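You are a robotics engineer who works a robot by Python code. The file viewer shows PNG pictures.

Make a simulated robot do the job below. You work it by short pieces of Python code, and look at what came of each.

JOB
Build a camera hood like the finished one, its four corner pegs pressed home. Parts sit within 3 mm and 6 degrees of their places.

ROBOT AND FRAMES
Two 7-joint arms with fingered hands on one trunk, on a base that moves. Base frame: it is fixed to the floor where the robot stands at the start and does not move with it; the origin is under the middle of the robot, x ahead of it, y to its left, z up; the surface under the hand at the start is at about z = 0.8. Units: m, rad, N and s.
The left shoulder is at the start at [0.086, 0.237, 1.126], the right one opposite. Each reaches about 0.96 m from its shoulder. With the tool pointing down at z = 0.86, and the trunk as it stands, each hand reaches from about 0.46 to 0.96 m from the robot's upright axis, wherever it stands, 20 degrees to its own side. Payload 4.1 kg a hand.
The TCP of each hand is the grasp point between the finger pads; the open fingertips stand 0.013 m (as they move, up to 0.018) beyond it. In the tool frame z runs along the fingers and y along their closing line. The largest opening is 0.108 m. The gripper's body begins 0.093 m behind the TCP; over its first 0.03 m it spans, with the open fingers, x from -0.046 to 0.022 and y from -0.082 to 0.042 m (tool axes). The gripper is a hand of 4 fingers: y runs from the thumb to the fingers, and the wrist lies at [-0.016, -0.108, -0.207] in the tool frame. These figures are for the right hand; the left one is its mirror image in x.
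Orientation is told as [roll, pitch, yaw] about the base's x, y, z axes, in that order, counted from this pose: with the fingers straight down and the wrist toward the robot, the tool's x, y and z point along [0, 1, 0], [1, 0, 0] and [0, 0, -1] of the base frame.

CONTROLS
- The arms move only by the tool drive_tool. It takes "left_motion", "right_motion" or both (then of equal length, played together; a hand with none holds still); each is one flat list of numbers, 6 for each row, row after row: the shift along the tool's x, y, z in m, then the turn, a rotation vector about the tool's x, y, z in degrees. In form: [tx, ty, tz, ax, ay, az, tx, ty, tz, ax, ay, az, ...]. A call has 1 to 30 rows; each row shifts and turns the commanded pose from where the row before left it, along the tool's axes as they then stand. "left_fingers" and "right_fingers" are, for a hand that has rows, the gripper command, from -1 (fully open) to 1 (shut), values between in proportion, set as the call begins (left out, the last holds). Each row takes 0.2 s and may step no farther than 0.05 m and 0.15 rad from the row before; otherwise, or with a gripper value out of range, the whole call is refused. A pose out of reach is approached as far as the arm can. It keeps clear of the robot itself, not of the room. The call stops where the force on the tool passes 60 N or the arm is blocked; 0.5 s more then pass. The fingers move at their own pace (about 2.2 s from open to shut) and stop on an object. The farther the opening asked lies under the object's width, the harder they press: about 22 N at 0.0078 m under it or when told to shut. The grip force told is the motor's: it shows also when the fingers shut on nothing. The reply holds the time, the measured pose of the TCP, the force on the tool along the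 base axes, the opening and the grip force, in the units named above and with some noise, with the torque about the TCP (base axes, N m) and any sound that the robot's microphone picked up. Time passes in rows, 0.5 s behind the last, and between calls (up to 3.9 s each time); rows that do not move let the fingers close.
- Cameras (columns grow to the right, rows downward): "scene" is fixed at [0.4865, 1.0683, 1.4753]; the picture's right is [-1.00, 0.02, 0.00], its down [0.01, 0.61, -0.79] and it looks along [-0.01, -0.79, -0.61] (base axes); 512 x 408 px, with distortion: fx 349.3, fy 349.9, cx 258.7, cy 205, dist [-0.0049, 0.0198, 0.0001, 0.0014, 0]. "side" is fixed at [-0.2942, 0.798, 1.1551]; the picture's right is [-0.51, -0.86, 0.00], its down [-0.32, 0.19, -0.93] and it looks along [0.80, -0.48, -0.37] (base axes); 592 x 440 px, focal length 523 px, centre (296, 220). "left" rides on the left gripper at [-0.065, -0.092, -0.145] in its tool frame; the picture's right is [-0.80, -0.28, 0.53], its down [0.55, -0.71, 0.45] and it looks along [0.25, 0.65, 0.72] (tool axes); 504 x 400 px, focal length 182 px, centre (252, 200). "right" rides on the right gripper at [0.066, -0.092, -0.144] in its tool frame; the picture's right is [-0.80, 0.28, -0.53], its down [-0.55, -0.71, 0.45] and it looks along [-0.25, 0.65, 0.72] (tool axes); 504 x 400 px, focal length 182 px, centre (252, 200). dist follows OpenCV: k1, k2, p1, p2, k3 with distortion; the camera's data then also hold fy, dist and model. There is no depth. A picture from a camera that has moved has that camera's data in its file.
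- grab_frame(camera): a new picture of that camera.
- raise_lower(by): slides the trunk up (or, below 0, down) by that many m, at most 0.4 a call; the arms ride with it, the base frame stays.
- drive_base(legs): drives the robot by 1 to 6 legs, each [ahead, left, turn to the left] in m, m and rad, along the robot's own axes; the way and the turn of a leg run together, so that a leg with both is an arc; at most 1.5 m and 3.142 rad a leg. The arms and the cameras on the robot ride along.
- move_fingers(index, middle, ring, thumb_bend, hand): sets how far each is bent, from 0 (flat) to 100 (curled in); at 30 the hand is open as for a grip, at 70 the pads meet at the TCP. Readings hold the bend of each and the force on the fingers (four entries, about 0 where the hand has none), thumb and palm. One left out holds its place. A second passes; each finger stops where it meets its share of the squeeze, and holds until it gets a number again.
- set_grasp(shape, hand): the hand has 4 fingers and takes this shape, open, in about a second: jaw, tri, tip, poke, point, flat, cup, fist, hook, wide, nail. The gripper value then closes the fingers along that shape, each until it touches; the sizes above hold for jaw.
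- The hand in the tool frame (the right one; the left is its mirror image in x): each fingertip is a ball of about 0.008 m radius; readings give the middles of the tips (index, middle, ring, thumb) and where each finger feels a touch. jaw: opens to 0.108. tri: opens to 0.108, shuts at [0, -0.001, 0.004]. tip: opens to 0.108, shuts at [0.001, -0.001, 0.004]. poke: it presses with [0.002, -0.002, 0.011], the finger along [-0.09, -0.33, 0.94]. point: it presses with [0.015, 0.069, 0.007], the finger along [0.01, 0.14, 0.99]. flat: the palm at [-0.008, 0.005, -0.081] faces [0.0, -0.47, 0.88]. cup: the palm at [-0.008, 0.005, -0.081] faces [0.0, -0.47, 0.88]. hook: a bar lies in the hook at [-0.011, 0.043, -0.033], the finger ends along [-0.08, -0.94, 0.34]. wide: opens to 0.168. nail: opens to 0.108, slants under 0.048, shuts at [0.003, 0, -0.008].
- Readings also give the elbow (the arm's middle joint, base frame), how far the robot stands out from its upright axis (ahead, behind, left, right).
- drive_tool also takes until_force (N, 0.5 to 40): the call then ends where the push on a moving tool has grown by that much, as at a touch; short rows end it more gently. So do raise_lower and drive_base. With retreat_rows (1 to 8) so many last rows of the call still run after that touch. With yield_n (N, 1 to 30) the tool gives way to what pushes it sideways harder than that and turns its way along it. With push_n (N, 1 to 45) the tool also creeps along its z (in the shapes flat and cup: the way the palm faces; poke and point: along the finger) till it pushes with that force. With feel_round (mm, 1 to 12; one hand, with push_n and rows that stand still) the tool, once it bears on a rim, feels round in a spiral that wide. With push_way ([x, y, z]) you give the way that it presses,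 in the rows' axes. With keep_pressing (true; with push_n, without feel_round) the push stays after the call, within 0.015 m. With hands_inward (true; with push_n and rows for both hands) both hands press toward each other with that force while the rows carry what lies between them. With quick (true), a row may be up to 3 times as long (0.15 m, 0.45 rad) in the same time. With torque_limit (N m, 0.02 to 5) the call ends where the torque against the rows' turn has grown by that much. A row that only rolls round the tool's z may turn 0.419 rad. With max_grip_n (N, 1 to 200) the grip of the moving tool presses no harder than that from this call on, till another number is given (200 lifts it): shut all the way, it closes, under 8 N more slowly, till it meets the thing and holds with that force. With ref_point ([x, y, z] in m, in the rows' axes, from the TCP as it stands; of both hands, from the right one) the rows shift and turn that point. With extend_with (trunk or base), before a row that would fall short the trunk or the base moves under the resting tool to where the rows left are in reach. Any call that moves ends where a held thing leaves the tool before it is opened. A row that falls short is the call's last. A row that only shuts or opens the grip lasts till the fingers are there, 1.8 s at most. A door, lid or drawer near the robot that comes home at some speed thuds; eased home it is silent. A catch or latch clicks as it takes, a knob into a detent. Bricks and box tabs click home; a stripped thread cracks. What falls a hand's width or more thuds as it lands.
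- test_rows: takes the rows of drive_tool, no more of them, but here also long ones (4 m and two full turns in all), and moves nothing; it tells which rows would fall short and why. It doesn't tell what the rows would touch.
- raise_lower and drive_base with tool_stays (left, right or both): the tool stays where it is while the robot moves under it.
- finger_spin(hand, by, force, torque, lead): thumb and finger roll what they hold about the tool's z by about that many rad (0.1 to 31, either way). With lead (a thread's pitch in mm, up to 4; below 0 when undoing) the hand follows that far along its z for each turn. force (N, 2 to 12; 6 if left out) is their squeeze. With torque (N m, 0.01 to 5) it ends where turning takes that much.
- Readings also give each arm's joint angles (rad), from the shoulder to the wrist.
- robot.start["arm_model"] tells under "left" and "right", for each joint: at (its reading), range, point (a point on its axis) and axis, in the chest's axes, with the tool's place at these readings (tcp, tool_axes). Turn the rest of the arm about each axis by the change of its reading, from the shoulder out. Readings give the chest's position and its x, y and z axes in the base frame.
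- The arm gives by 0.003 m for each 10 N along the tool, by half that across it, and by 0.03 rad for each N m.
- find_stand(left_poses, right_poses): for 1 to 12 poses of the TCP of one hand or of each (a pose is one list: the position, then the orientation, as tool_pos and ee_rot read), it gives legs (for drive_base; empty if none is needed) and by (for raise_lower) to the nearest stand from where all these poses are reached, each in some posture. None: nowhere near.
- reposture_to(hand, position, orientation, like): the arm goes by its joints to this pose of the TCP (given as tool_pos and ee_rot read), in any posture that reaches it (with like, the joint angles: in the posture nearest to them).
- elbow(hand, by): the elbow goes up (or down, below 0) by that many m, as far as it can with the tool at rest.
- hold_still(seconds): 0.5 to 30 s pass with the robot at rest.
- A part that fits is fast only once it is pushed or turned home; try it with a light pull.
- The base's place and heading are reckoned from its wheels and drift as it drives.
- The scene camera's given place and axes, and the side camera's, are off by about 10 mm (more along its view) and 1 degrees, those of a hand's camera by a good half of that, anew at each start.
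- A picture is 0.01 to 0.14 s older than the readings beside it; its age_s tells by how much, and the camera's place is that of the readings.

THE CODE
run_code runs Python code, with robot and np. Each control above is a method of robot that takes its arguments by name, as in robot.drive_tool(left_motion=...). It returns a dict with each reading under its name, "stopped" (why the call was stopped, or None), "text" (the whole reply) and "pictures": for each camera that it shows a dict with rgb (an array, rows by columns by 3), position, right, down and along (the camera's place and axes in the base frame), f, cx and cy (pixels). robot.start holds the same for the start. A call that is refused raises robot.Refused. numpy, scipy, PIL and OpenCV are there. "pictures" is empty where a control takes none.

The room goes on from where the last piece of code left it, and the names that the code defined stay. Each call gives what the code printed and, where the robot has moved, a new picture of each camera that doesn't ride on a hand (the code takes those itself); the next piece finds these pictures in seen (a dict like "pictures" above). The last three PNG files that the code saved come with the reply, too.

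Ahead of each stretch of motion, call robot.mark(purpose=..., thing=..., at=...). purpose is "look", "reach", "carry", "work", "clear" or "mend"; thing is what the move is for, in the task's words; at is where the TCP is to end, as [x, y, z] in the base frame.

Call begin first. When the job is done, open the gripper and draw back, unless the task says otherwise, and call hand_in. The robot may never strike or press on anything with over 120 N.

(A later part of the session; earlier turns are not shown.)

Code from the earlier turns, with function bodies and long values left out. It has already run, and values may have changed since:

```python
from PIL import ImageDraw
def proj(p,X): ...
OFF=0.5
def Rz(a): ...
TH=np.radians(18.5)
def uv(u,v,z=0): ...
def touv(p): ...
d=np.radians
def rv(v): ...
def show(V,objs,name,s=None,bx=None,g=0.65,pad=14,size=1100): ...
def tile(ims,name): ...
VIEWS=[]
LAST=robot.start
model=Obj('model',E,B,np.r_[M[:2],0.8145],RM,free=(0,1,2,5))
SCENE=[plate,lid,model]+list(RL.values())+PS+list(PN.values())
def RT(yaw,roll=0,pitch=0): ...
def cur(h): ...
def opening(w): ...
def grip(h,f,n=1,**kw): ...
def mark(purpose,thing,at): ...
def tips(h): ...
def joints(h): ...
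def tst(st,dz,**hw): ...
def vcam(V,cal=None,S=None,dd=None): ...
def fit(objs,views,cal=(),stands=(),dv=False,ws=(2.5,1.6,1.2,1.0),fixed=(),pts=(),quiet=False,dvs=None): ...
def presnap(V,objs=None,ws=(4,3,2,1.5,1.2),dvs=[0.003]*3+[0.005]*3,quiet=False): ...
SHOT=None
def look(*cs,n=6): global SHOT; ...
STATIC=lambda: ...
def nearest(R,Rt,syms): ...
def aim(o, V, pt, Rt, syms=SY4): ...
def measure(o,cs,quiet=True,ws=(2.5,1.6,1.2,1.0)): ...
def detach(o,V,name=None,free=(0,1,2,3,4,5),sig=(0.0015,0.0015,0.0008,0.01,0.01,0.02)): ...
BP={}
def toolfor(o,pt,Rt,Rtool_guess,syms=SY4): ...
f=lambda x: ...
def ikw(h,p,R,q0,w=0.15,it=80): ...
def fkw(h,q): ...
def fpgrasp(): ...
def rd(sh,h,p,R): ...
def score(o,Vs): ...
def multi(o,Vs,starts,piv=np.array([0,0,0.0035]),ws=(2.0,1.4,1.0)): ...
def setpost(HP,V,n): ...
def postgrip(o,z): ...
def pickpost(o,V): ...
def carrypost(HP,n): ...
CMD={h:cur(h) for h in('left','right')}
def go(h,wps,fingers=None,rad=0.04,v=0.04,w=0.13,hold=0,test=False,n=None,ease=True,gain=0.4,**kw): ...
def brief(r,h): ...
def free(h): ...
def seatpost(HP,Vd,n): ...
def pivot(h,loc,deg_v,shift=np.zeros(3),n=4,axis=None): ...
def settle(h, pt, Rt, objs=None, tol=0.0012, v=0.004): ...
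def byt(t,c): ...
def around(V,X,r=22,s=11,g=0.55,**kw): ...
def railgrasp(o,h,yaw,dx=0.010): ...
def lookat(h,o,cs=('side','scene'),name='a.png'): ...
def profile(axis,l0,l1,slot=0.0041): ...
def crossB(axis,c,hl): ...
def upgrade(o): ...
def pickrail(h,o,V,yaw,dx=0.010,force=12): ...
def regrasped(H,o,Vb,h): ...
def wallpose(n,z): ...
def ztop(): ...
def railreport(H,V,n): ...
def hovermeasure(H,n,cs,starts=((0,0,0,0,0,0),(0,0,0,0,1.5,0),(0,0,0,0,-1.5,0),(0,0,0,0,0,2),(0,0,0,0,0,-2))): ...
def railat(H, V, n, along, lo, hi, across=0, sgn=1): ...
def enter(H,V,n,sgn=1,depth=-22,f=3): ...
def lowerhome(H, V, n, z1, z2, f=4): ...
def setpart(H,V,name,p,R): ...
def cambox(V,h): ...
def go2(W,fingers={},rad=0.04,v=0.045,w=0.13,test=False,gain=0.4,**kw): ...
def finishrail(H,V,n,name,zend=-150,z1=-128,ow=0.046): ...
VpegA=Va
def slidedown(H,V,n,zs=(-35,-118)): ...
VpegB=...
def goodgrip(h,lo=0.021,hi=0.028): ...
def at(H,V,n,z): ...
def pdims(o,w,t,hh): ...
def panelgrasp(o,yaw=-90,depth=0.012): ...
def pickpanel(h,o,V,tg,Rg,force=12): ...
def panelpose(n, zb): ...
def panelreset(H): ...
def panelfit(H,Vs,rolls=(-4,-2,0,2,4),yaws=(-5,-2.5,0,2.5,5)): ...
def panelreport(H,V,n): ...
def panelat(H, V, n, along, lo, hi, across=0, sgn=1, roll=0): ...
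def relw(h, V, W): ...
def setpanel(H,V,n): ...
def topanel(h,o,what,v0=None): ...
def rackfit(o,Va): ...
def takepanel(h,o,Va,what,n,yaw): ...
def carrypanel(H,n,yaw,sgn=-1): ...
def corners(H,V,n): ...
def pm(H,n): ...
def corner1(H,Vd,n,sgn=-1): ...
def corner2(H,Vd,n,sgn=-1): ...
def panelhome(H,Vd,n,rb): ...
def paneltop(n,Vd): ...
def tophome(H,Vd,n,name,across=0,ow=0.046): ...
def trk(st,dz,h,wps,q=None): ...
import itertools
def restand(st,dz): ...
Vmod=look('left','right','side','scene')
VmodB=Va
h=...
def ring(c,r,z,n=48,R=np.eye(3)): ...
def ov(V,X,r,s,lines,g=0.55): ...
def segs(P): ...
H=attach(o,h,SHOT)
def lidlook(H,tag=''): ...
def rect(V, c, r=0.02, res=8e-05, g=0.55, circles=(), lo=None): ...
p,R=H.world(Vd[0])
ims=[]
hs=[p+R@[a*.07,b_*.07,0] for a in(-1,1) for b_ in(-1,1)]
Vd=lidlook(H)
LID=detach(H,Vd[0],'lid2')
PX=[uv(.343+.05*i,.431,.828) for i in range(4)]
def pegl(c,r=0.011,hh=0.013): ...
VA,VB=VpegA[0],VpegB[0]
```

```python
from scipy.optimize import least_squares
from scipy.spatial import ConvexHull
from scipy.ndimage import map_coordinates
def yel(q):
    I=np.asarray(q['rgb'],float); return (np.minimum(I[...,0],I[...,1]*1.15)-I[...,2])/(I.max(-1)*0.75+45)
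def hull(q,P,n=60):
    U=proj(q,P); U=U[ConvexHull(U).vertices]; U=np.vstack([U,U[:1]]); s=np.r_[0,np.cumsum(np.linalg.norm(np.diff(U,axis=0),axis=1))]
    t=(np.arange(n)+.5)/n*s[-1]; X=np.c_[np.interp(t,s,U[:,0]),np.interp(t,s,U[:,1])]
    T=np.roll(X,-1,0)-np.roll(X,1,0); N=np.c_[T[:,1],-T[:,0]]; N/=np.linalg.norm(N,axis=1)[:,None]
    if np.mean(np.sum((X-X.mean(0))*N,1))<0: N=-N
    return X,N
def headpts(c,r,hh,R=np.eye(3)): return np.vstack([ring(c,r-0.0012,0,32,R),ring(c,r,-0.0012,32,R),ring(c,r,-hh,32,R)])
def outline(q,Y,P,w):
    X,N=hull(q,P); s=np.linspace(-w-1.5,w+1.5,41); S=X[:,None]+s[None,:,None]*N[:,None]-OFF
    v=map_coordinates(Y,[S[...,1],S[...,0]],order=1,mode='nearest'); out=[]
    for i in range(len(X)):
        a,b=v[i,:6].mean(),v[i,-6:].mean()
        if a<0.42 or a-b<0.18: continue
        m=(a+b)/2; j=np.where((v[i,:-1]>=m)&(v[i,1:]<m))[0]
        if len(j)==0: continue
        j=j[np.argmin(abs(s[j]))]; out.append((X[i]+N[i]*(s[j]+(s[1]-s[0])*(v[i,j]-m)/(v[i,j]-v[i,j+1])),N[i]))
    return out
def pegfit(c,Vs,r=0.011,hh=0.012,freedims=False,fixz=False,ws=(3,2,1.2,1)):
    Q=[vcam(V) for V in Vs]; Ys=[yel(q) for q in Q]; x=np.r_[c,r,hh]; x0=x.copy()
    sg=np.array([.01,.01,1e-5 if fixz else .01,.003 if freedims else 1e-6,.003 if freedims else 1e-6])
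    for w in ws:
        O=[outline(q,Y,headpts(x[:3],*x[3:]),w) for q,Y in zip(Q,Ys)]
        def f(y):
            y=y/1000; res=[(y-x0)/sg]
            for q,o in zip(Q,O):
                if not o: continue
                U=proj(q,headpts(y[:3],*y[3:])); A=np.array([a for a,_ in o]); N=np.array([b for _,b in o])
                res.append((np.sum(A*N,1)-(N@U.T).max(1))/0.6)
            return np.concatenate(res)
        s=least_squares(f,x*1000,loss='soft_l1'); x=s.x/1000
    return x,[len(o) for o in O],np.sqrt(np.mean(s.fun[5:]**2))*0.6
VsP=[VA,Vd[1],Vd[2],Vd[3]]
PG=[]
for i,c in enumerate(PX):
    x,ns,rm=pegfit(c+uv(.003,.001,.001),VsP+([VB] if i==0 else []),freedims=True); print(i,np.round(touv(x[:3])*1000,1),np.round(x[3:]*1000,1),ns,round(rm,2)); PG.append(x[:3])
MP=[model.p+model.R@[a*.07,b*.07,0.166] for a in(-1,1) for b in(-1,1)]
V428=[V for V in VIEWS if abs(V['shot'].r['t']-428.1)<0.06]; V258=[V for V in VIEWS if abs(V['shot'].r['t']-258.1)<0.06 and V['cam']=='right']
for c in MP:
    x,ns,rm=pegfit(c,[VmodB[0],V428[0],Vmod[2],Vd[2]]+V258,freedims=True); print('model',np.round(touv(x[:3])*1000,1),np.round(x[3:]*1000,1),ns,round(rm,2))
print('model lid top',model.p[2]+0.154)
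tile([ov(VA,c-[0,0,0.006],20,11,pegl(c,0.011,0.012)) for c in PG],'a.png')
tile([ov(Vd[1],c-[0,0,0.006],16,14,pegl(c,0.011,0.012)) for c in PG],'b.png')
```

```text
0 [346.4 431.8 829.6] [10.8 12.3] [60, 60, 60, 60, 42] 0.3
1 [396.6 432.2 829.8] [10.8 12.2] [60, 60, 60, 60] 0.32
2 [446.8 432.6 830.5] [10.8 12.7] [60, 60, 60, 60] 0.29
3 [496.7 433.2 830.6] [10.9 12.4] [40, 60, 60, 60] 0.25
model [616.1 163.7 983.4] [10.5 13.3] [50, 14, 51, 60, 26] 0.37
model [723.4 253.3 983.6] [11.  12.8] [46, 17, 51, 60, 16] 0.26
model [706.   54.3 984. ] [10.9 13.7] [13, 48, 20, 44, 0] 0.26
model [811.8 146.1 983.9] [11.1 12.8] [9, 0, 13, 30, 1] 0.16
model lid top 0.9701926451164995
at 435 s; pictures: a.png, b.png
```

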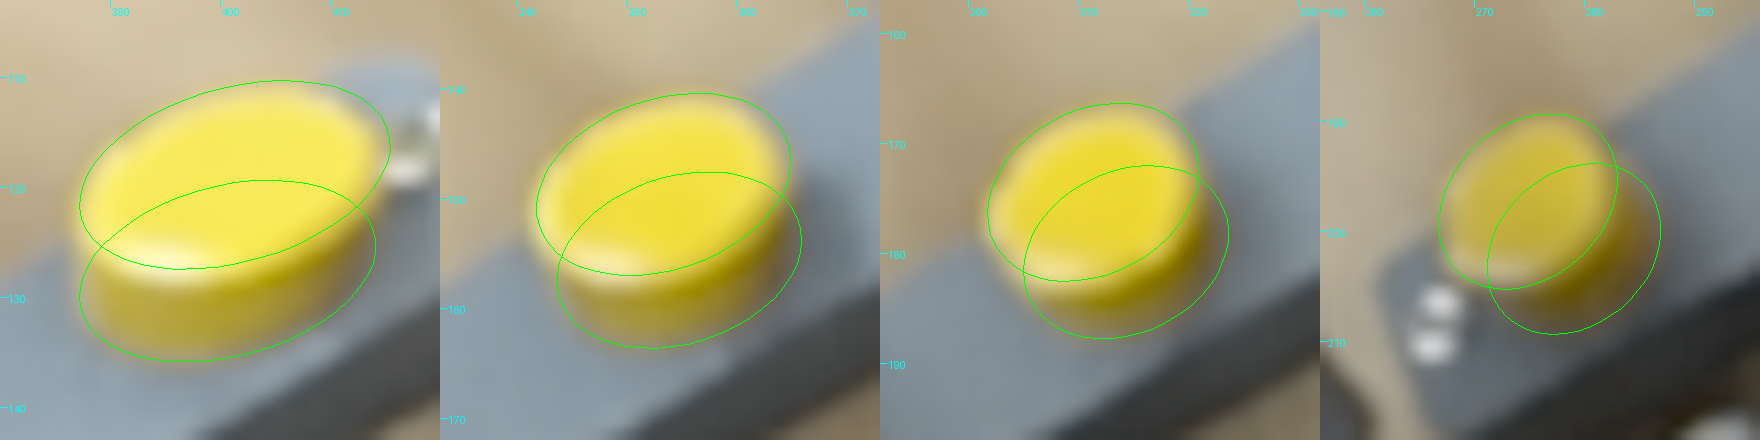

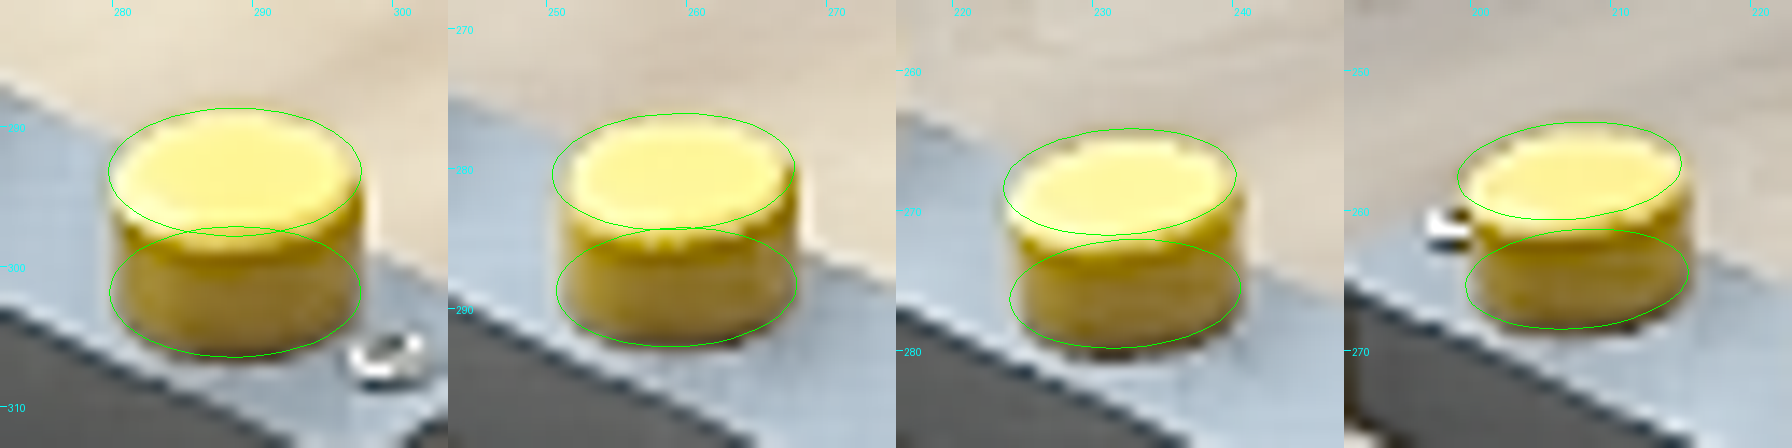

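```python
def pegseq(y):
    S=[]
    for (pu,pv),(hu,hv) in zip([(.497,.433),(.346,.432),(.447,.433),(.397,.432)],[(.489,.07),(.349,.07),(.489,.21),(.349,.21)]):
        S+=[(pu,pv,.95,y),(pu,pv,.83,y),(pu,pv,1.0,y),(hu,hv,1.04,y),(hu,hv,.983,y),(hu,hv,1.04,y)]
    return S
for st,dz in itertools.product([(-0.10,0.07,13),(-0.14,0.06,13),(-0.18,0.05,13),(-0.14,0.13,13),(-0.14,0.13,0)],(0,0.1)):
    s=''
    for y in(-30,-50,-70,-90):
        O=trk(st,dz,'left',pegseq(y)); s+=' %d: %s'%(y,'%.2f'%O[2] if O[1]<1e-4 else 'X%.0f'%(O[1]*1000))
    print(st,dz,s)
```

```text
(-0.1, 0.07, 13) 0  -30: 0.03 -50: 0.08 -70: 0.22 -90: 0.37
(-0.1, 0.07, 13) 0.1  -30: X1 -50: 0.10 -70: 0.15 -90: 0.29
(-0.14, 0.06, 13) 0  -30: X3 -50: 0.23 -70: 0.36 -90: 0.51
(-0.14, 0.06, 13) 0.1  -30: 0.11 -50: 0.11 -70: 0.15 -90: 0.44
(-0.18, 0.05, 13) 0  -30: X5 -50: 0.36 -70: 0.50 -90: 0.51
(-0.18, 0.05, 13) 0.1  -30: 0.24 -50: 0.12 -70: 0.43 -90: 0.60
(-0.14, 0.13, 13) 0  -30: 0.06 -50: 0.13 -70: 0.36 -90: 0.52
(-0.14, 0.13, 13) 0.1  -30: 0.15 -50: 0.25 -70: 0.22 -90: 0.44
(-0.14, 0.13, 0) 0  -30: 0.01 -50: 0.08 -70: 0.17 -90: 0.32
(-0.14, 0.13, 0) 0.1  -30: X9 -50: X38 -70: 0.11 -90: 0.24
at 435 s; pictures: none, as the robot has not moved
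```

```python
x_,y_,h_=LAST['robot x, y, heading']; b_=touv(np.array([x_,y_,0])); stn=(b_[0],b_[1],np.degrees(h_-TH)); print(stn)
for y in(-80,-90,-100,-110,-120):
    O=trk(stn,0,'left',pegseq(y)); print(y,'%.2f'%O[2],round(O[1]*1000,1))
park=[(.42,.14,1.05,-20),(.50,-.25,1.08,-20)]
for y in(-90,-100,-110):
    S=pegseq(y)
    for i in range(4):
        w=[(.44,.5,1.02,y)]*2+S[6*i:6*i+6]
        print(y,i,tst(stn,0,left=w,right=park)[:230], np.round(trk(stn,0,'left',w[:-1])[0],2))
```

```text
(np.float64(-0.01681890239547576), np.float64(0.08745612912890359), np.float64(13.184566070734526))
-80 0.03 0.0
-90 0.10 0.0
-100 0.17 0.0
-110 0.24 0.0
-120 0.30 0.0
-90 0 every row is in reach [ 1.95  0.64 -1.56  1.9   2.18 -0.66 -0.37]
-90 1 every row is in reach [ 2.13  0.74 -1.71  2.39  1.77 -0.36  0.21]
-90 2 every row is in reach [ 1.81  0.94 -1.51  1.99  2.25 -0.82 -0.6 ]
-90 3 every row is in reach [ 1.92  1.14 -1.57  2.48  2.07 -0.61 -0.27]
-100 0 every row is in reach [ 1.89  0.61 -1.49  1.81  2.29 -0.8  -0.62]
-100 1 every row is in reach [ 2.05  0.73 -1.58  2.31  2.07 -0.49 -0.2 ]
-100 2 every row is in reach [ 1.78  0.9  -1.45  1.9   2.35 -0.95 -0.82]
-100 3 every row is in reach [ 1.87  1.1  -1.49  2.4   2.24 -0.72 -0.54]
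-110 0 every row is in reach [ 1.86  0.56 -1.43  1.72  2.37 -0.95 -0.83]
-110 1 every row is in reach [ 1.98  0.7  -1.49  2.23  2.25 -0.63 -0.49]
-110 2 every row is in reach [ 1.76  0.85 -1.42  1.82  2.41 -1.08 -1.  ]
-110 3 every row is in reach [ 1.83  1.06 -1.44  2.33  2.36 -0.84 -0.76]
at 435 s; pictures: scene, side
```

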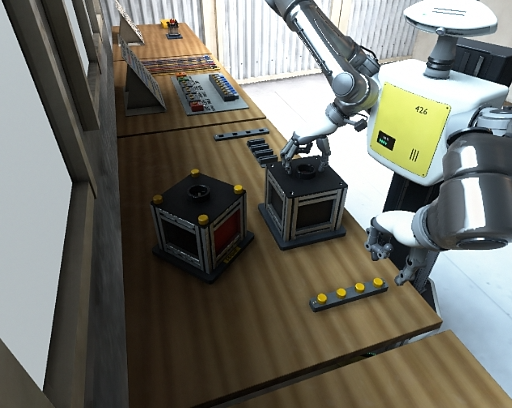

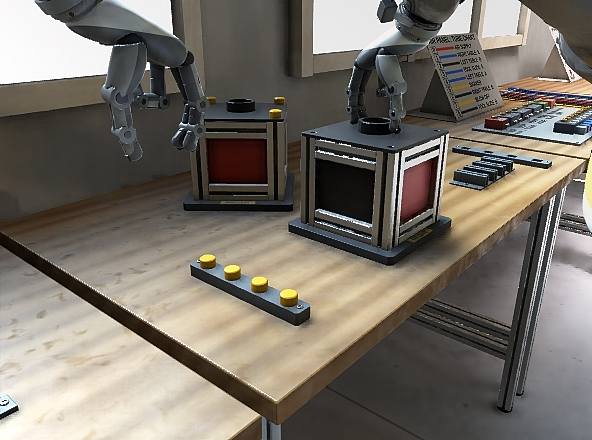

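```python
YP=-106
PG=[np.r_[c[:2],0.8301] for c in PG]
def peggrasp(c,yaw=YP):
    Rg=RT(yaw); return c-Rg@[0.0003,-0.001,0.0]+[0,0,0.0003],Rg
tg,Rg=peggrasp(PG[3]); p0=CMD['right'][0]
W={'right':[(np.r_[p0[:2],1.05],None),(uv(.45,-.22,1.06),None)],'left':[(tg+[0,0,0.09],Rg),(tg+[0,0,0.028],Rg)]}
ok=go2(W,test=True,rad=0.03); print(ok)
if ok:
    mark('reach','corner peg',tg)
    go2(W,{'left':opening(0.036)},rad=0.03,v=0.04); h='left'; joints(h); tips(h)
    Va=look(h,'side','scene'); presnap(Va[0])
    for i in range(4):
        x,ns,rm=pegfit(PG[i],Va[:1],hh=0.0125,r=0.0108,fixz=True); print(i,np.round(touv(x[:3]-PG[i])*1000,1),ns,round(rm,2))
    show(Va[0],SCENE,'a.png',s=3,bx=(100,0,504,300)); ov(Va[0],PG[3],35,12,pegl(PG[3])).save('b.png')
```

```text
True
t439.1 right uvz [ 447.4 -219.3 1063.1] rpy [ -0.63  -0.17 -20.64] F [-0.5 -0.2 -0.1] T [ 0.02 -0.02  0.01] open 69.9 grip 0.0
t439.1 left uvz [494.  430.8 859.6] rpy [   0.17    0.23 -106.07] F [ 0.4 -0.1 -0.2] T [0.01 0.02 0.  ] open 37.0 grip 0.0
   lag right [-2.6  0.7  3.1] [ 0.09 -0.15 -0.15]
   lag left [-2.1 -1.5  1.2] [ 0.17 -0.23 -0.07]
left q [ 1.485  1.136 -1.499  1.721  2.354 -1.183 -1.414] marg [1.48 1.43 1.07 0.79 0.51 0.82 1.59] elbow [0.232 0.645 1.173] chest [-0.0406, 0.0754, 1.0976] [-0.0437, 0.0776, 0.553]
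[[-8.9, 25.8, 4.0], [10.1, 25.9, 3.5], [27.1, -6.7, -59.0], [2.2, -27.0, 3.4]] [0.0, 0.0, 0.1, 0.0, 0.1, 0.0] [57.0, 57.0, 95.0, 56.0]
rms px 0.75 n 878
 dl 439.1 left [-3.4  2.   0.5] [ 3.2 -0.6 -2.9] sd [0.9 0.4 0.4 1.3 1.4 3.6]
0 [0.8 2.6 0. ] [60] 0.18
1 [0.7 2.1 0. ] [60] 0.23
2 [0.1 2.3 0. ] [44] 0.29
3 [1.  1.5 0. ] [50] 0.2
at 439 s; pictures: scene, side, a.png, b.png
```

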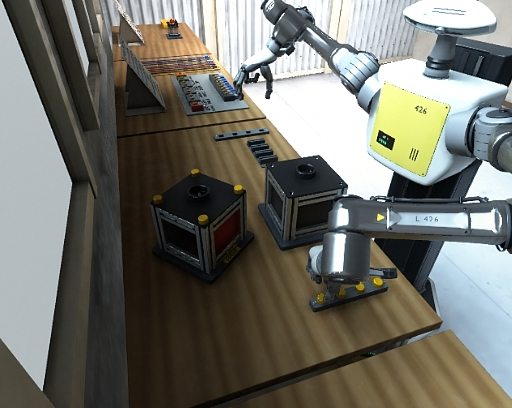

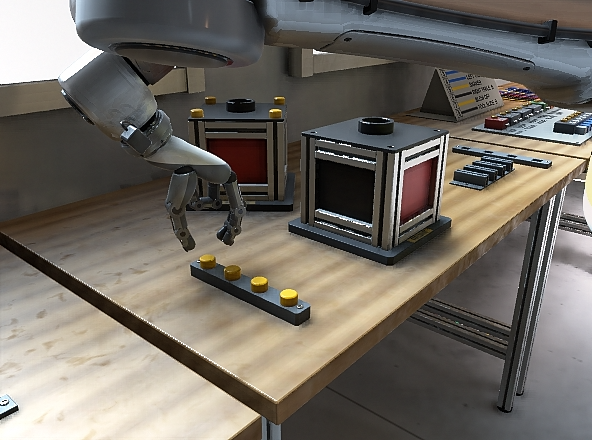

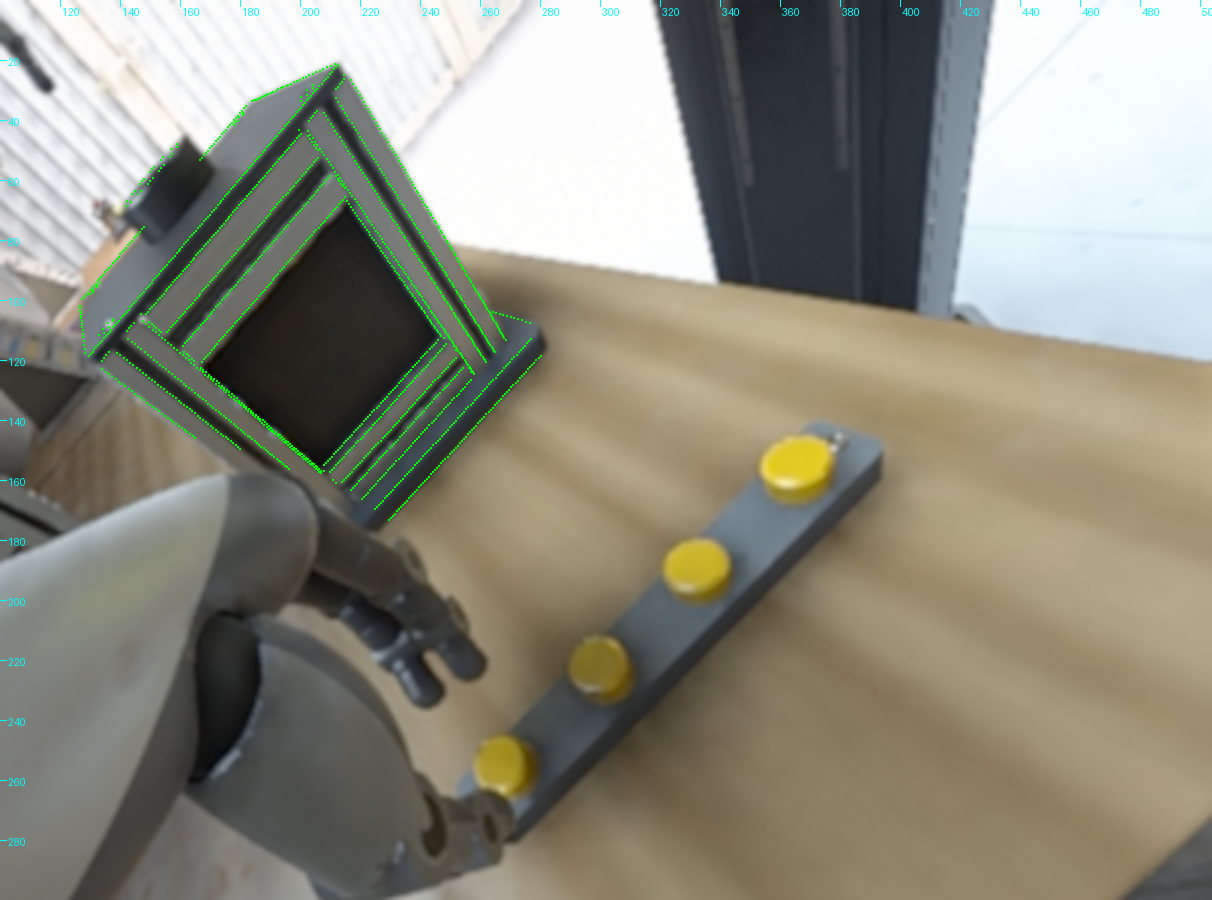

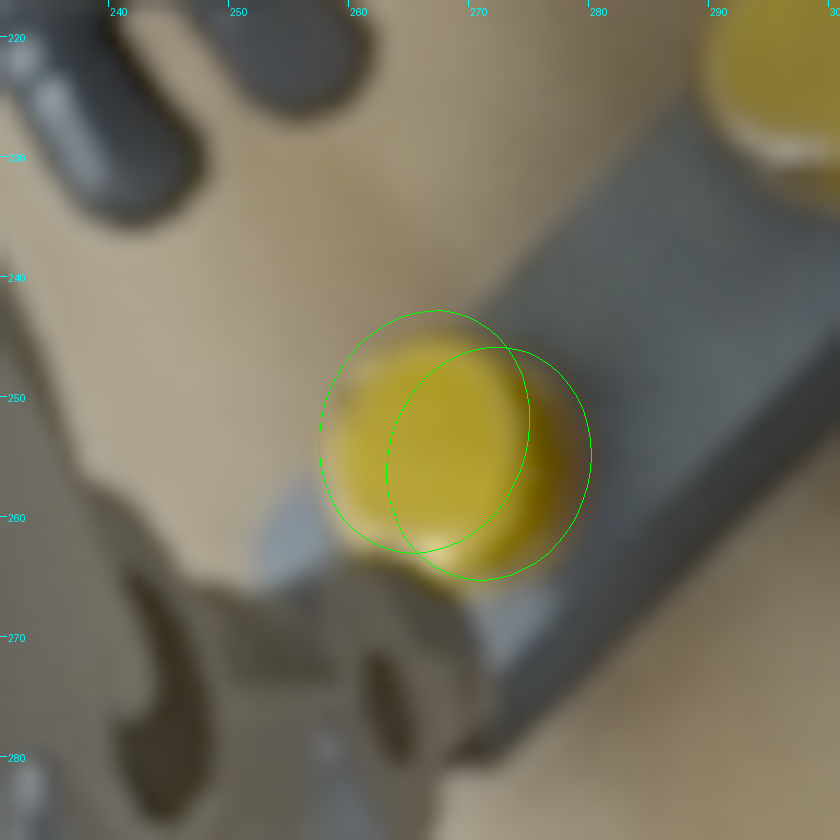

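```python
def pegsnap(V,cs,h='left',ws=(3,2,1.2,1)):
    sh=V['shot']; x0=sh.dl[h].copy(); Y=yel(vcam(V)); sg=np.r_[[.003]*3,[.004]*3]
    for w in ws:
        q=vcam(V); O=[outline(q,Y,headpts(c,0.0108,0.0125),w) for c in cs]
        def f(y):
            sh.dl[h]=y/1000; q=vcam(V); res=[(y/1000-x0)/sg]
            for c,o in zip(cs,O):
                if not o: continue
                U=proj(q,headpts(c,0.0108,0.0125)); A=np.array([a for a,_ in o]); N=np.array([b for _,b in o])
                res.append((np.sum(A*N,1)-(N@U.T).max(1))/1.0)
            return np.concatenate(res)
        s=least_squares(f,sh.dl[h]*1000,loss='soft_l1'); sh.dl[h]=s.x/1000
    print('dl',np.round(touv(sh.dl[h][:3])*1000,1),np.round(sh.dl[h][3:]*1000,1),'rms %.2f'%np.sqrt(np.mean(s.fun[6:]**2)))
pegsnap(Va[0],PG)
t,R=rd(SHOT,h,tg,Rg); print(touv(t-cur(h)[0])*1000)
go(h,[(t+[0,0,0.012],R),(t+[0,0,0.0005],None)],v=0.011,rad=0.006)
prev=SHOT; Vb=look(h,'side'); SHOT.dl[h]=prev.dl[h].copy(); presnap(Vb[0],quiet=True,dvs=[0.002]*6); pegsnap(Vb[0],PG)
t,R=SHOT.pose(h); print('true err',np.round(touv(tg-t)*1000,1))
def tipsl(sh,h,r=0.008):
    t,R=sh.pose(h); L=[]
    for i in(0,1,3):
        c=t+R@np.array(LAST[h+'_fingertips'][i]); L.append(c)
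    return L
def ballring(V,c,r):
    q=vcam(V); z=c-q['position']; z/=np.linalg.norm(z); x=np.cross(z,[0,0,1]); x/=np.linalg.norm(x); y=np.cross(z,x); return ring(c,r,0,24,np.c_[x,y,z])
tile([ov(V,PG[3],30,12,pegl(PG[3])+[ballring(V,c,0.008) for c in tipsl(SHOT,h)]) for V in Vb],'a.png')
```

```text
dl [-3.9  0.1  0.1] [2.1 3.3 0.3] rms 0.26
[  5.9979   1.4683 -29.3482]
t441.0 left uvz [501. 433. 831.] rpy [   0.34   -0.34 -105.95] F [0.1 0.2 0. ] T [ 0.01 -0.   -0.02] open 37.0 grip 0.1
   lag [1.  0.7 0.2] [-0.25 -0.09  0.06]
dl [-5.5 -1.1 -0.3] [ 4.8 -3.   0.3] rms 0.23
true err [ 0.6  0.4 -0.3]
at 441 s; pictures: scene, side, a.png
```

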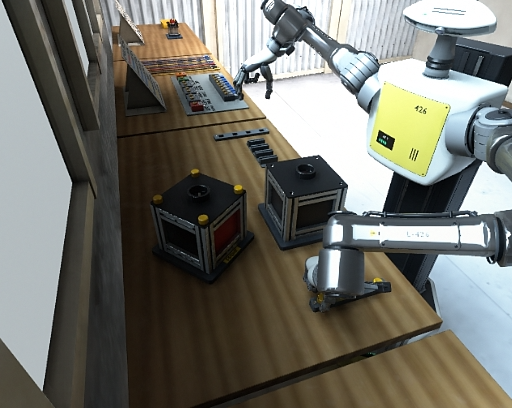

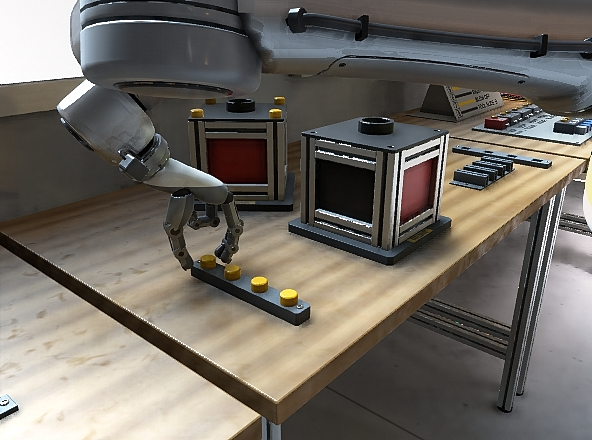

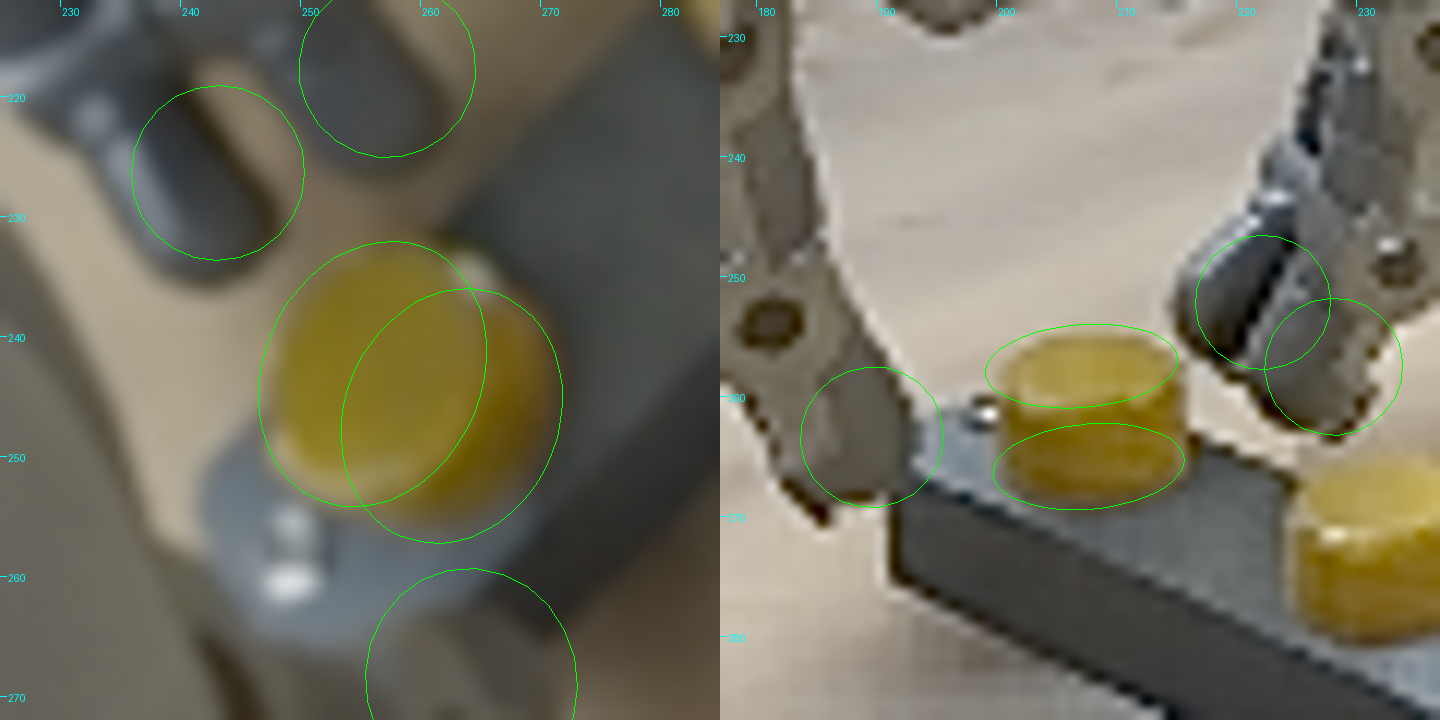

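```python
grip(h,1.0,max_grip_n=20); tips(h); print(LAST[h+'_touch'])
prev=SHOT; Vb=look(h,'side'); SHOT.dl[h]=prev.dl[h].copy(); pegsnap(Vb[0],PG[:3])
tile([ov(V,PG[3],30,12,pegl(PG[3])) for V in Vb],'a.png')
t,R=SHOT.pose(h); x,ns,rm=pegfit(PG[3],Vb,hh=0.0125,r=0.0108,fixz=True,ws=(1.5,1.2,1)); print('in hand',np.round(R.T@(x[:3]-t)*1000,1),ns,rm)
T=LAST[h+'_touch']
if T[0] and T[1] and T[3]:
    mark('carry','corner peg',BP['BL'].p+[0,0,0.018]); p0=CMD[h][0]
    r=go(h,[(p0+[0,0,0.001],None),(p0+[0,0,0.032],None)],v=0.006,rad=0.0005,until_force=15); print(r['text'][:200]); tips(h); print(LAST[h+'_touch'])
    prev=SHOT; Vc=look(h,'side','scene'); SHOT.dl[h]=prev.dl[h].copy(); pegsnap(Vc[0],PG[:3])
    c=SHOT.pose(h)[0]-[0,0,0.012]
    tile([ov(Vc[0],c,30,11,None),ov(Vc[1],c,25,13,None),ov(Vc[2],c,16,20,None)],'b.png')
```

```text
t442.5 left uvz [501.  432.9 831.2] rpy [   0.34   -0.34 -105.84] F [-1.5 -1.1 -0.3] T [-0.01  0.03 -0.02] open 17.8 grip 14.2
[[-9.1, 15.5, 4.1], [9.5, 12.5, 3.2], [26.1, -7.0, -61.0], [0.3, -16.9, 3.5]] [3.8, 1.2, 0.0, 0.0, 4.2, 0.1] [64.0, 67.0, 95.0, 62.0]
[[-0.0084, 0.0096, 0.0037], [0.0049, 0.0083, 0.0027], None, [-0.0017, -0.0098, 0.002]]
dl [-5.5 -1.2 -0.4] [ 4.9 -2.9 -1.4] rms 0.22
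in hand [ 1.  -1.9  0.7] [34, 35] 0.398483990841256
t444.6 left uvz [501.  432.8 862.8] rpy [   0.46   -0.34 -105.95] F [-0.3  0.2 -0.3] T [-0.02  0.01  0.01] open 13.9 grip 17.9
   lag [ 0.6  0.2 -0.1] [-0.18 -0.17  0.04]
t: 444.6
left_tool_pos: [0.3387, 0.5671, 0.8628]
left_ee_rot: [0.008, -0.006, -1.527]
left_wrist_force: [-0.4, 0.1, -0.3]
left_ft_torque: [-0.02, 0.0, 0.01]
left_opening: 0.0139
left_finger_force: 17.
[[-10.5, 15.1, 4.3], [10.5, 10.9, 2.7], [27.1, -5.1, -71.3], [-1.0, -15.3, 3.6]] [9.6, 4.2, 0.0, 0.1, 13.7, 0.0] [64.0, 69.0, 100.0, 64.0]
[[-0.009, 0.011, 0.004], [0.0059, 0.0072, 0.0035], None, [-0.0022, -0.0094, 0.0027]]
dl [-5.6 -0.8 -0. ] [ 4.6 -1.1 -0.3] rms 0.22
at 445 s; pictures: scene, side, a.png, b.png
```

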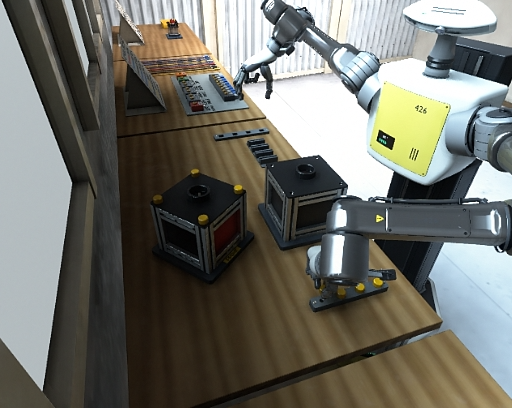

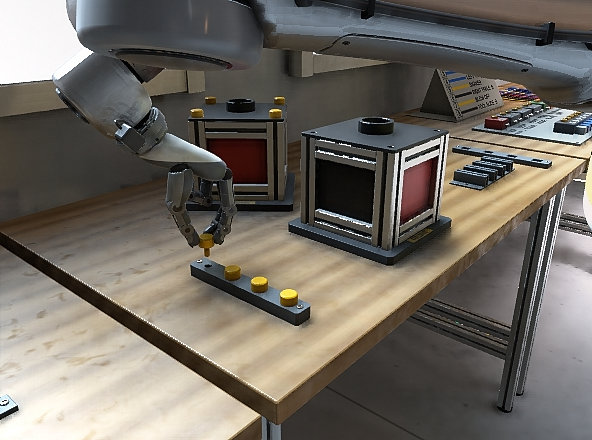

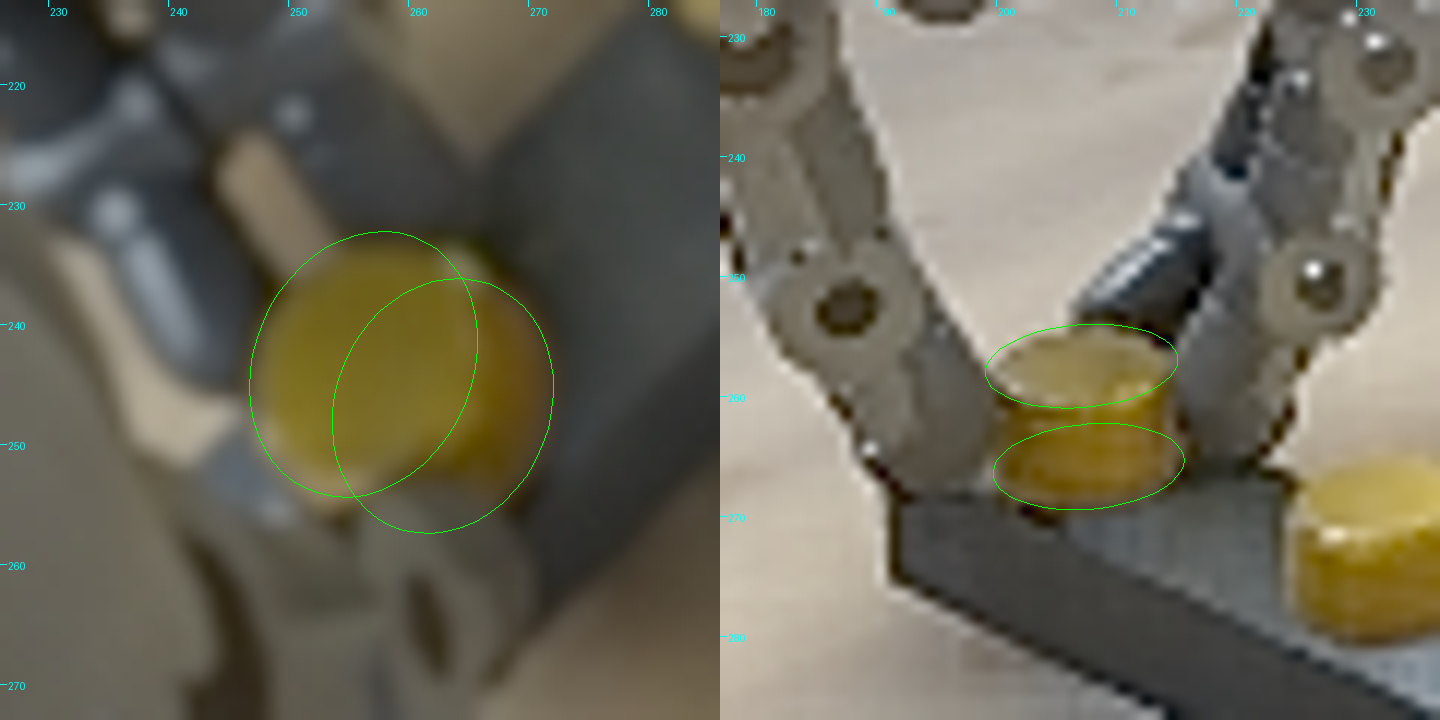

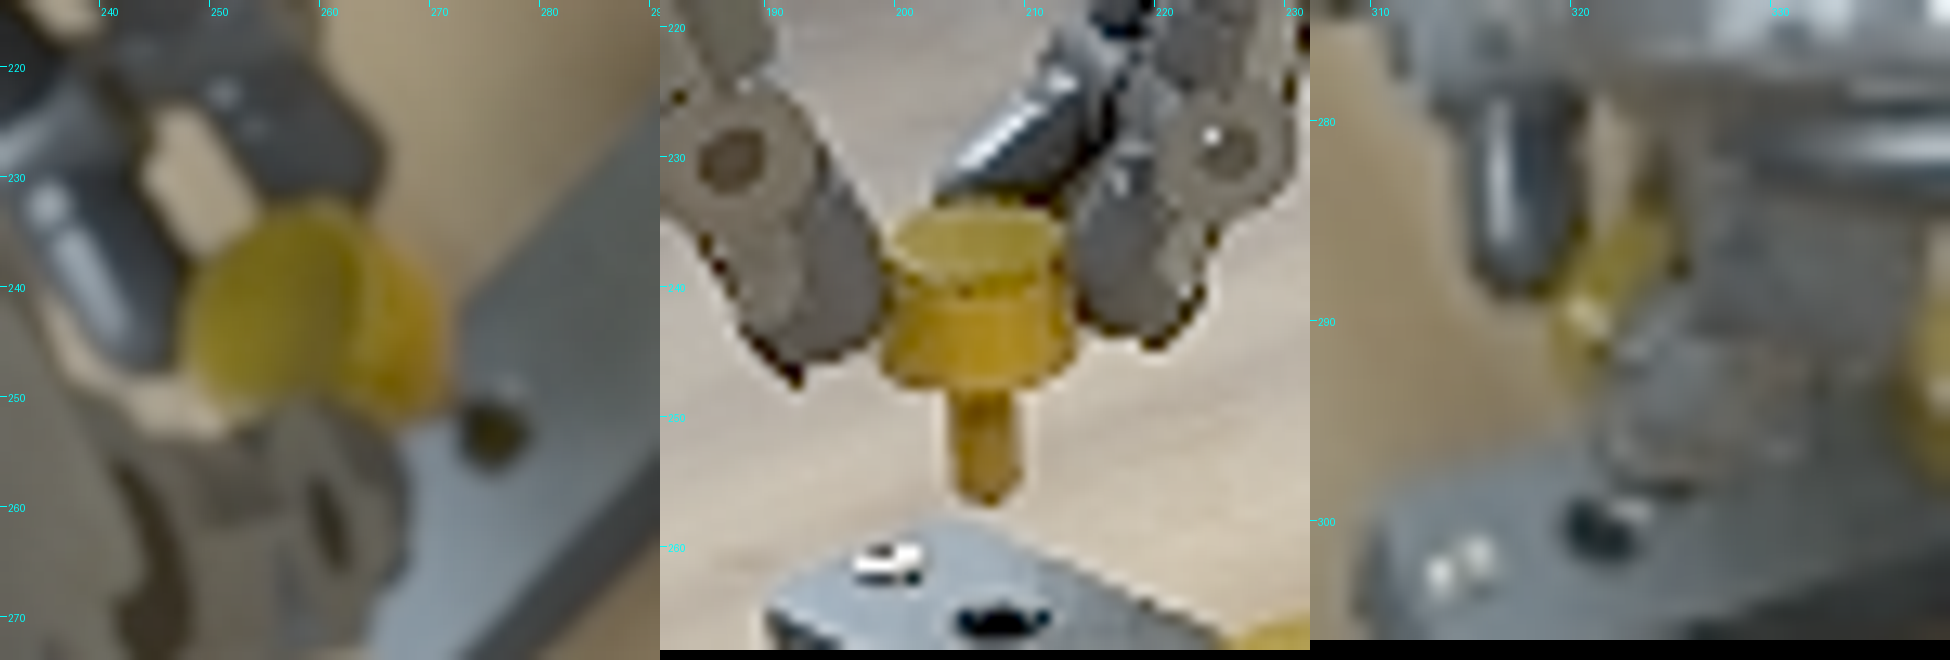

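```python
PL=0.029
def shankpts(c,R): return np.vstack([ring(c,0.0039,-0.0125,24,R),ring(c,0.0039,-PL+0.0022,24,R),ring(c,0.0022,-PL,24,R)])
def inhull(U,X,m):
    E=ConvexHull(U).equations; return (X@E[:,:2].T+E[:,2]).max(1)<m
def heldfit(c,Vs,tilt0=(0,0),ws=(2.5,1.6,1.2,1),shank=True,h='left',st=0.05,name='a.png'):
    Q=[vcam(V) for V in Vs]; Ys=[yel(q) for q in Q]; x=np.r_[c,tilt0]; x0=x.copy(); sg=np.array([.004,.004,.004,st,st])
    sh=Vs[0]['shot']; t,R=sh.pose(h); F=[t+R@(np.array(sh.r[h+'_fingertips'][i])+[0.003,-0.0028,0]) for i in(0,1,3)]
    for w in ws:
        Rp=rv([x[3],x[4],0]); O=[]
        for q,Y in zip(Q,Ys):
            oh=outline(q,Y,headpts(x[:3],0.0108,0.0128,Rp),w); os_=outline(q,Y,shankpts(x[:3],Rp),w) if shank else []
            if os_:
                k=~inhull(proj(q,headpts(x[:3],0.0108,0.0128,Rp)),np.array([a for a,_ in os_]),1.5); os_=[o for o,kk in zip(os_,k) if kk]
            if oh:
                A=np.array([a for a,_ in oh]); k=~inhull(proj(q,shankpts(x[:3],Rp)),A,1.0) if shank else np.ones(len(A),bool)
                for f_ in F:
                    if np.linalg.norm(f_-q['position'])<np.linalg.norm(x[:3]-[0,0,0.005]-q['position'])+0.004:
                        k&=~inhull(proj(q,np.vstack([ballring({'q':q},f_,0.0075),ballring({'q':q},f_+[0,0,0.012]+0.5*(f_-x[:3])*[1,1,0],0.008)])),A,0)
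                oh=[o for o,kk in zip(oh,k) if kk]
            O.append((oh,os_))
        def f(y):
            y=y/1000; res=[(y-x0)/sg]; Rp=rv([y[3],y[4],0])
            for q,oo in zip(Q,O):
                for o,P in zip(oo,(headpts(y[:3],0.0108,0.0128,Rp),shankpts(y[:3],Rp))):
                    if not o: continue
                    U=proj(q,P); A=np.array([a for a,_ in o]); N=np.array([b for _,b in o]); res.append((np.sum(A*N,1)-(N@U.T).max(1))/0.7)
            return np.concatenate(res)
        s=least_squares(f,x*1000,loss='soft_l1'); x=s.x/1000
    Rp=rv([x[3],x[4],0]); ims=[]
    for V,q,oo in zip(Vs,Q,O):
        sc=np.linalg.norm(q['position']-x[:3])/q['f']; r=int(0.03/sc)+1; cc=x[:3]-[0,0,0.016]; s_=int(240/r)
        im=ov(V,cc,r,s_,[ring(x[:3],0.0108,0,24,Rp),ring(x[:3],0.0108,-0.0128,24,Rp),ring(x[:3],0.0039,-PL+0.0022,24,Rp)]); dr=ImageDraw.Draw(im); u,v=proj(q,cc[None])[0]
        for a,_ in oo[0]+oo[1]: X_,Y_=(a[0]-int(u-r))*s_,(a[1]-int(v-r))*s_; dr.ellipse([X_-1,Y_-1,X_+1,Y_+1],fill=(255,0,255))
        ims.append(im)
    tile(ims,name); print('head in hand',np.round(R.T@(x[:3]-t)*1000,1),'tilt uv',np.round(np.degrees(touv(np.r_[x[3:],0]))[:2],1),[(len(a),len(b)) for a,b in O],'rms %.2f'%(0.7*np.sqrt(np.mean(s.fun[5:]**2))))
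    return x[:3],Rp
def ballring(V,c,r):
    q=V['q'] if 'q' in V and 'cam' not in V else vcam(V); z=c-q['position']; z/=np.linalg.norm(z); x=np.cross(z,[0,0,1]); x/=np.linalg.norm(x); y=np.cross(z,x); return ring(c,r,0,24,np.c_[x,y,z])
t,R=SHOT.pose(h); cP,RP=heldfit(t+R@[0.001,-0.002,0.001],Vc[:2],name='c.png'); inh=R.T@(cP-t)
def hole(k):
    b=BP[k].p; hc=min([LID.p+LID.R@[a*.07,b_*.07,0] for a in(-1,1) for b_ in(-1,1)],key=lambda x:np.linalg.norm(x-b)); return np.r_[(0.6*b+0.4*hc)[:2],LID.p[2]]
k='BL'; Rg=RT(YP); t=hole(k)+[0,0,PL+0.009]-Rg@inh; t-=SHOT.dl[h][:3]*[0.7,0.7,0]; p0=CMD[h][0]
W=[(np.r_[p0[:2],0.97],None),(uv(.49,.33,1.035),Rg),(t+[0,0,0.028],Rg),(t,Rg)]
if go(h,W+[(t-[0,0,0.03],None)],test=True,rad=0.03):
    go(h,W,v=0.04,rad=0.03); joints(h); tips(h); print(LAST[h+'_touch'])
    Vd=look(h,'side','scene','right'); presnap(Vd[0]); presnap(Vd[3],quiet=True)
    fit([],Vd,dv=True,fixed=SCENE,ws=(1.6,1.2,1))
    t,R=SHOT.pose(h); cP,RP=heldfit(t+R@inh,Vd[:3]); print('tip off hole',np.round(touv(cP+RP@[0,0,-PL]-hole(k))*1000,1))
    show(Vd[0],SCENE,'b.png',s=3,bx=(100,50,504,400))
```

```text
head in hand [ 0.3 -1.6  0.5] tilt uv [-0.  -0.2] [(30, 0), (35, 27)] rms 0.37
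t448.3 left uvz [ 494.5  211.6 1005.6] rpy [   0.      0.06 -105.9 ] F [ 0.4 -0.4 -0.5] T [-0.03 -0.03 -0.01] open 14.0 grip 14.2
   lag [ 2.3  1.8 -2.5] [ 0.06 -0.02  0.1 ]
left q [ 1.824  0.89  -1.433  1.833  2.44  -1.063 -0.939] marg [1.14 1.29 1.13 0.68 0.42 0.94 2.06] elbow [0.3   0.554 1.262] chest [-0.0387, 0.0761, 1.0963] [-0.0437, 0.0776, 0.553]
[[-10.4, 15.3, 5.3], [8.8, 11.0, 4.0], [27.1, -5.1, -71.3], [-0.4, -15.5, 2.5]] [10.5, 6.4, 0.1, 0.0, 10.2, 0.0] [64.0, 68.0, 100.0, 63.0]
[[-0.0081, 0.0113, 0.004], [0.0051, 0.0067, 0.0039], None, [-0.0025, -0.0099, 0.0015]]
rms px 0.58 n 967
 dl 448.3 left [-4.8 -1.2  1.7] [ 6.1  1.3 -0.1] sd [0.2 0.2 0.2 1.2 1.  0.7]
rms px 0.43 n 4921
 dl 448.3 left [-5.  -0.7  1.8] [ 1.7  0.7 -0.3] sd [0.2 0.2 0.2 1.  1.  0.7]
 dl 448.3 right [-0.1  0.  -1. ] [-0.8 -0.8  2.3] sd [0.6 0.5 0.6 1.3 1.2 1. ]
head in hand [-0.3 -0.4  1. ] tilt uv [3.6 2.2] [(30, 12), (21, 32), (0, 0)] rms 0.43
tip off hole [-0.7  2.6  7.9]
at 448 s; pictures: scene, side, c.png, a.png, b.png
```

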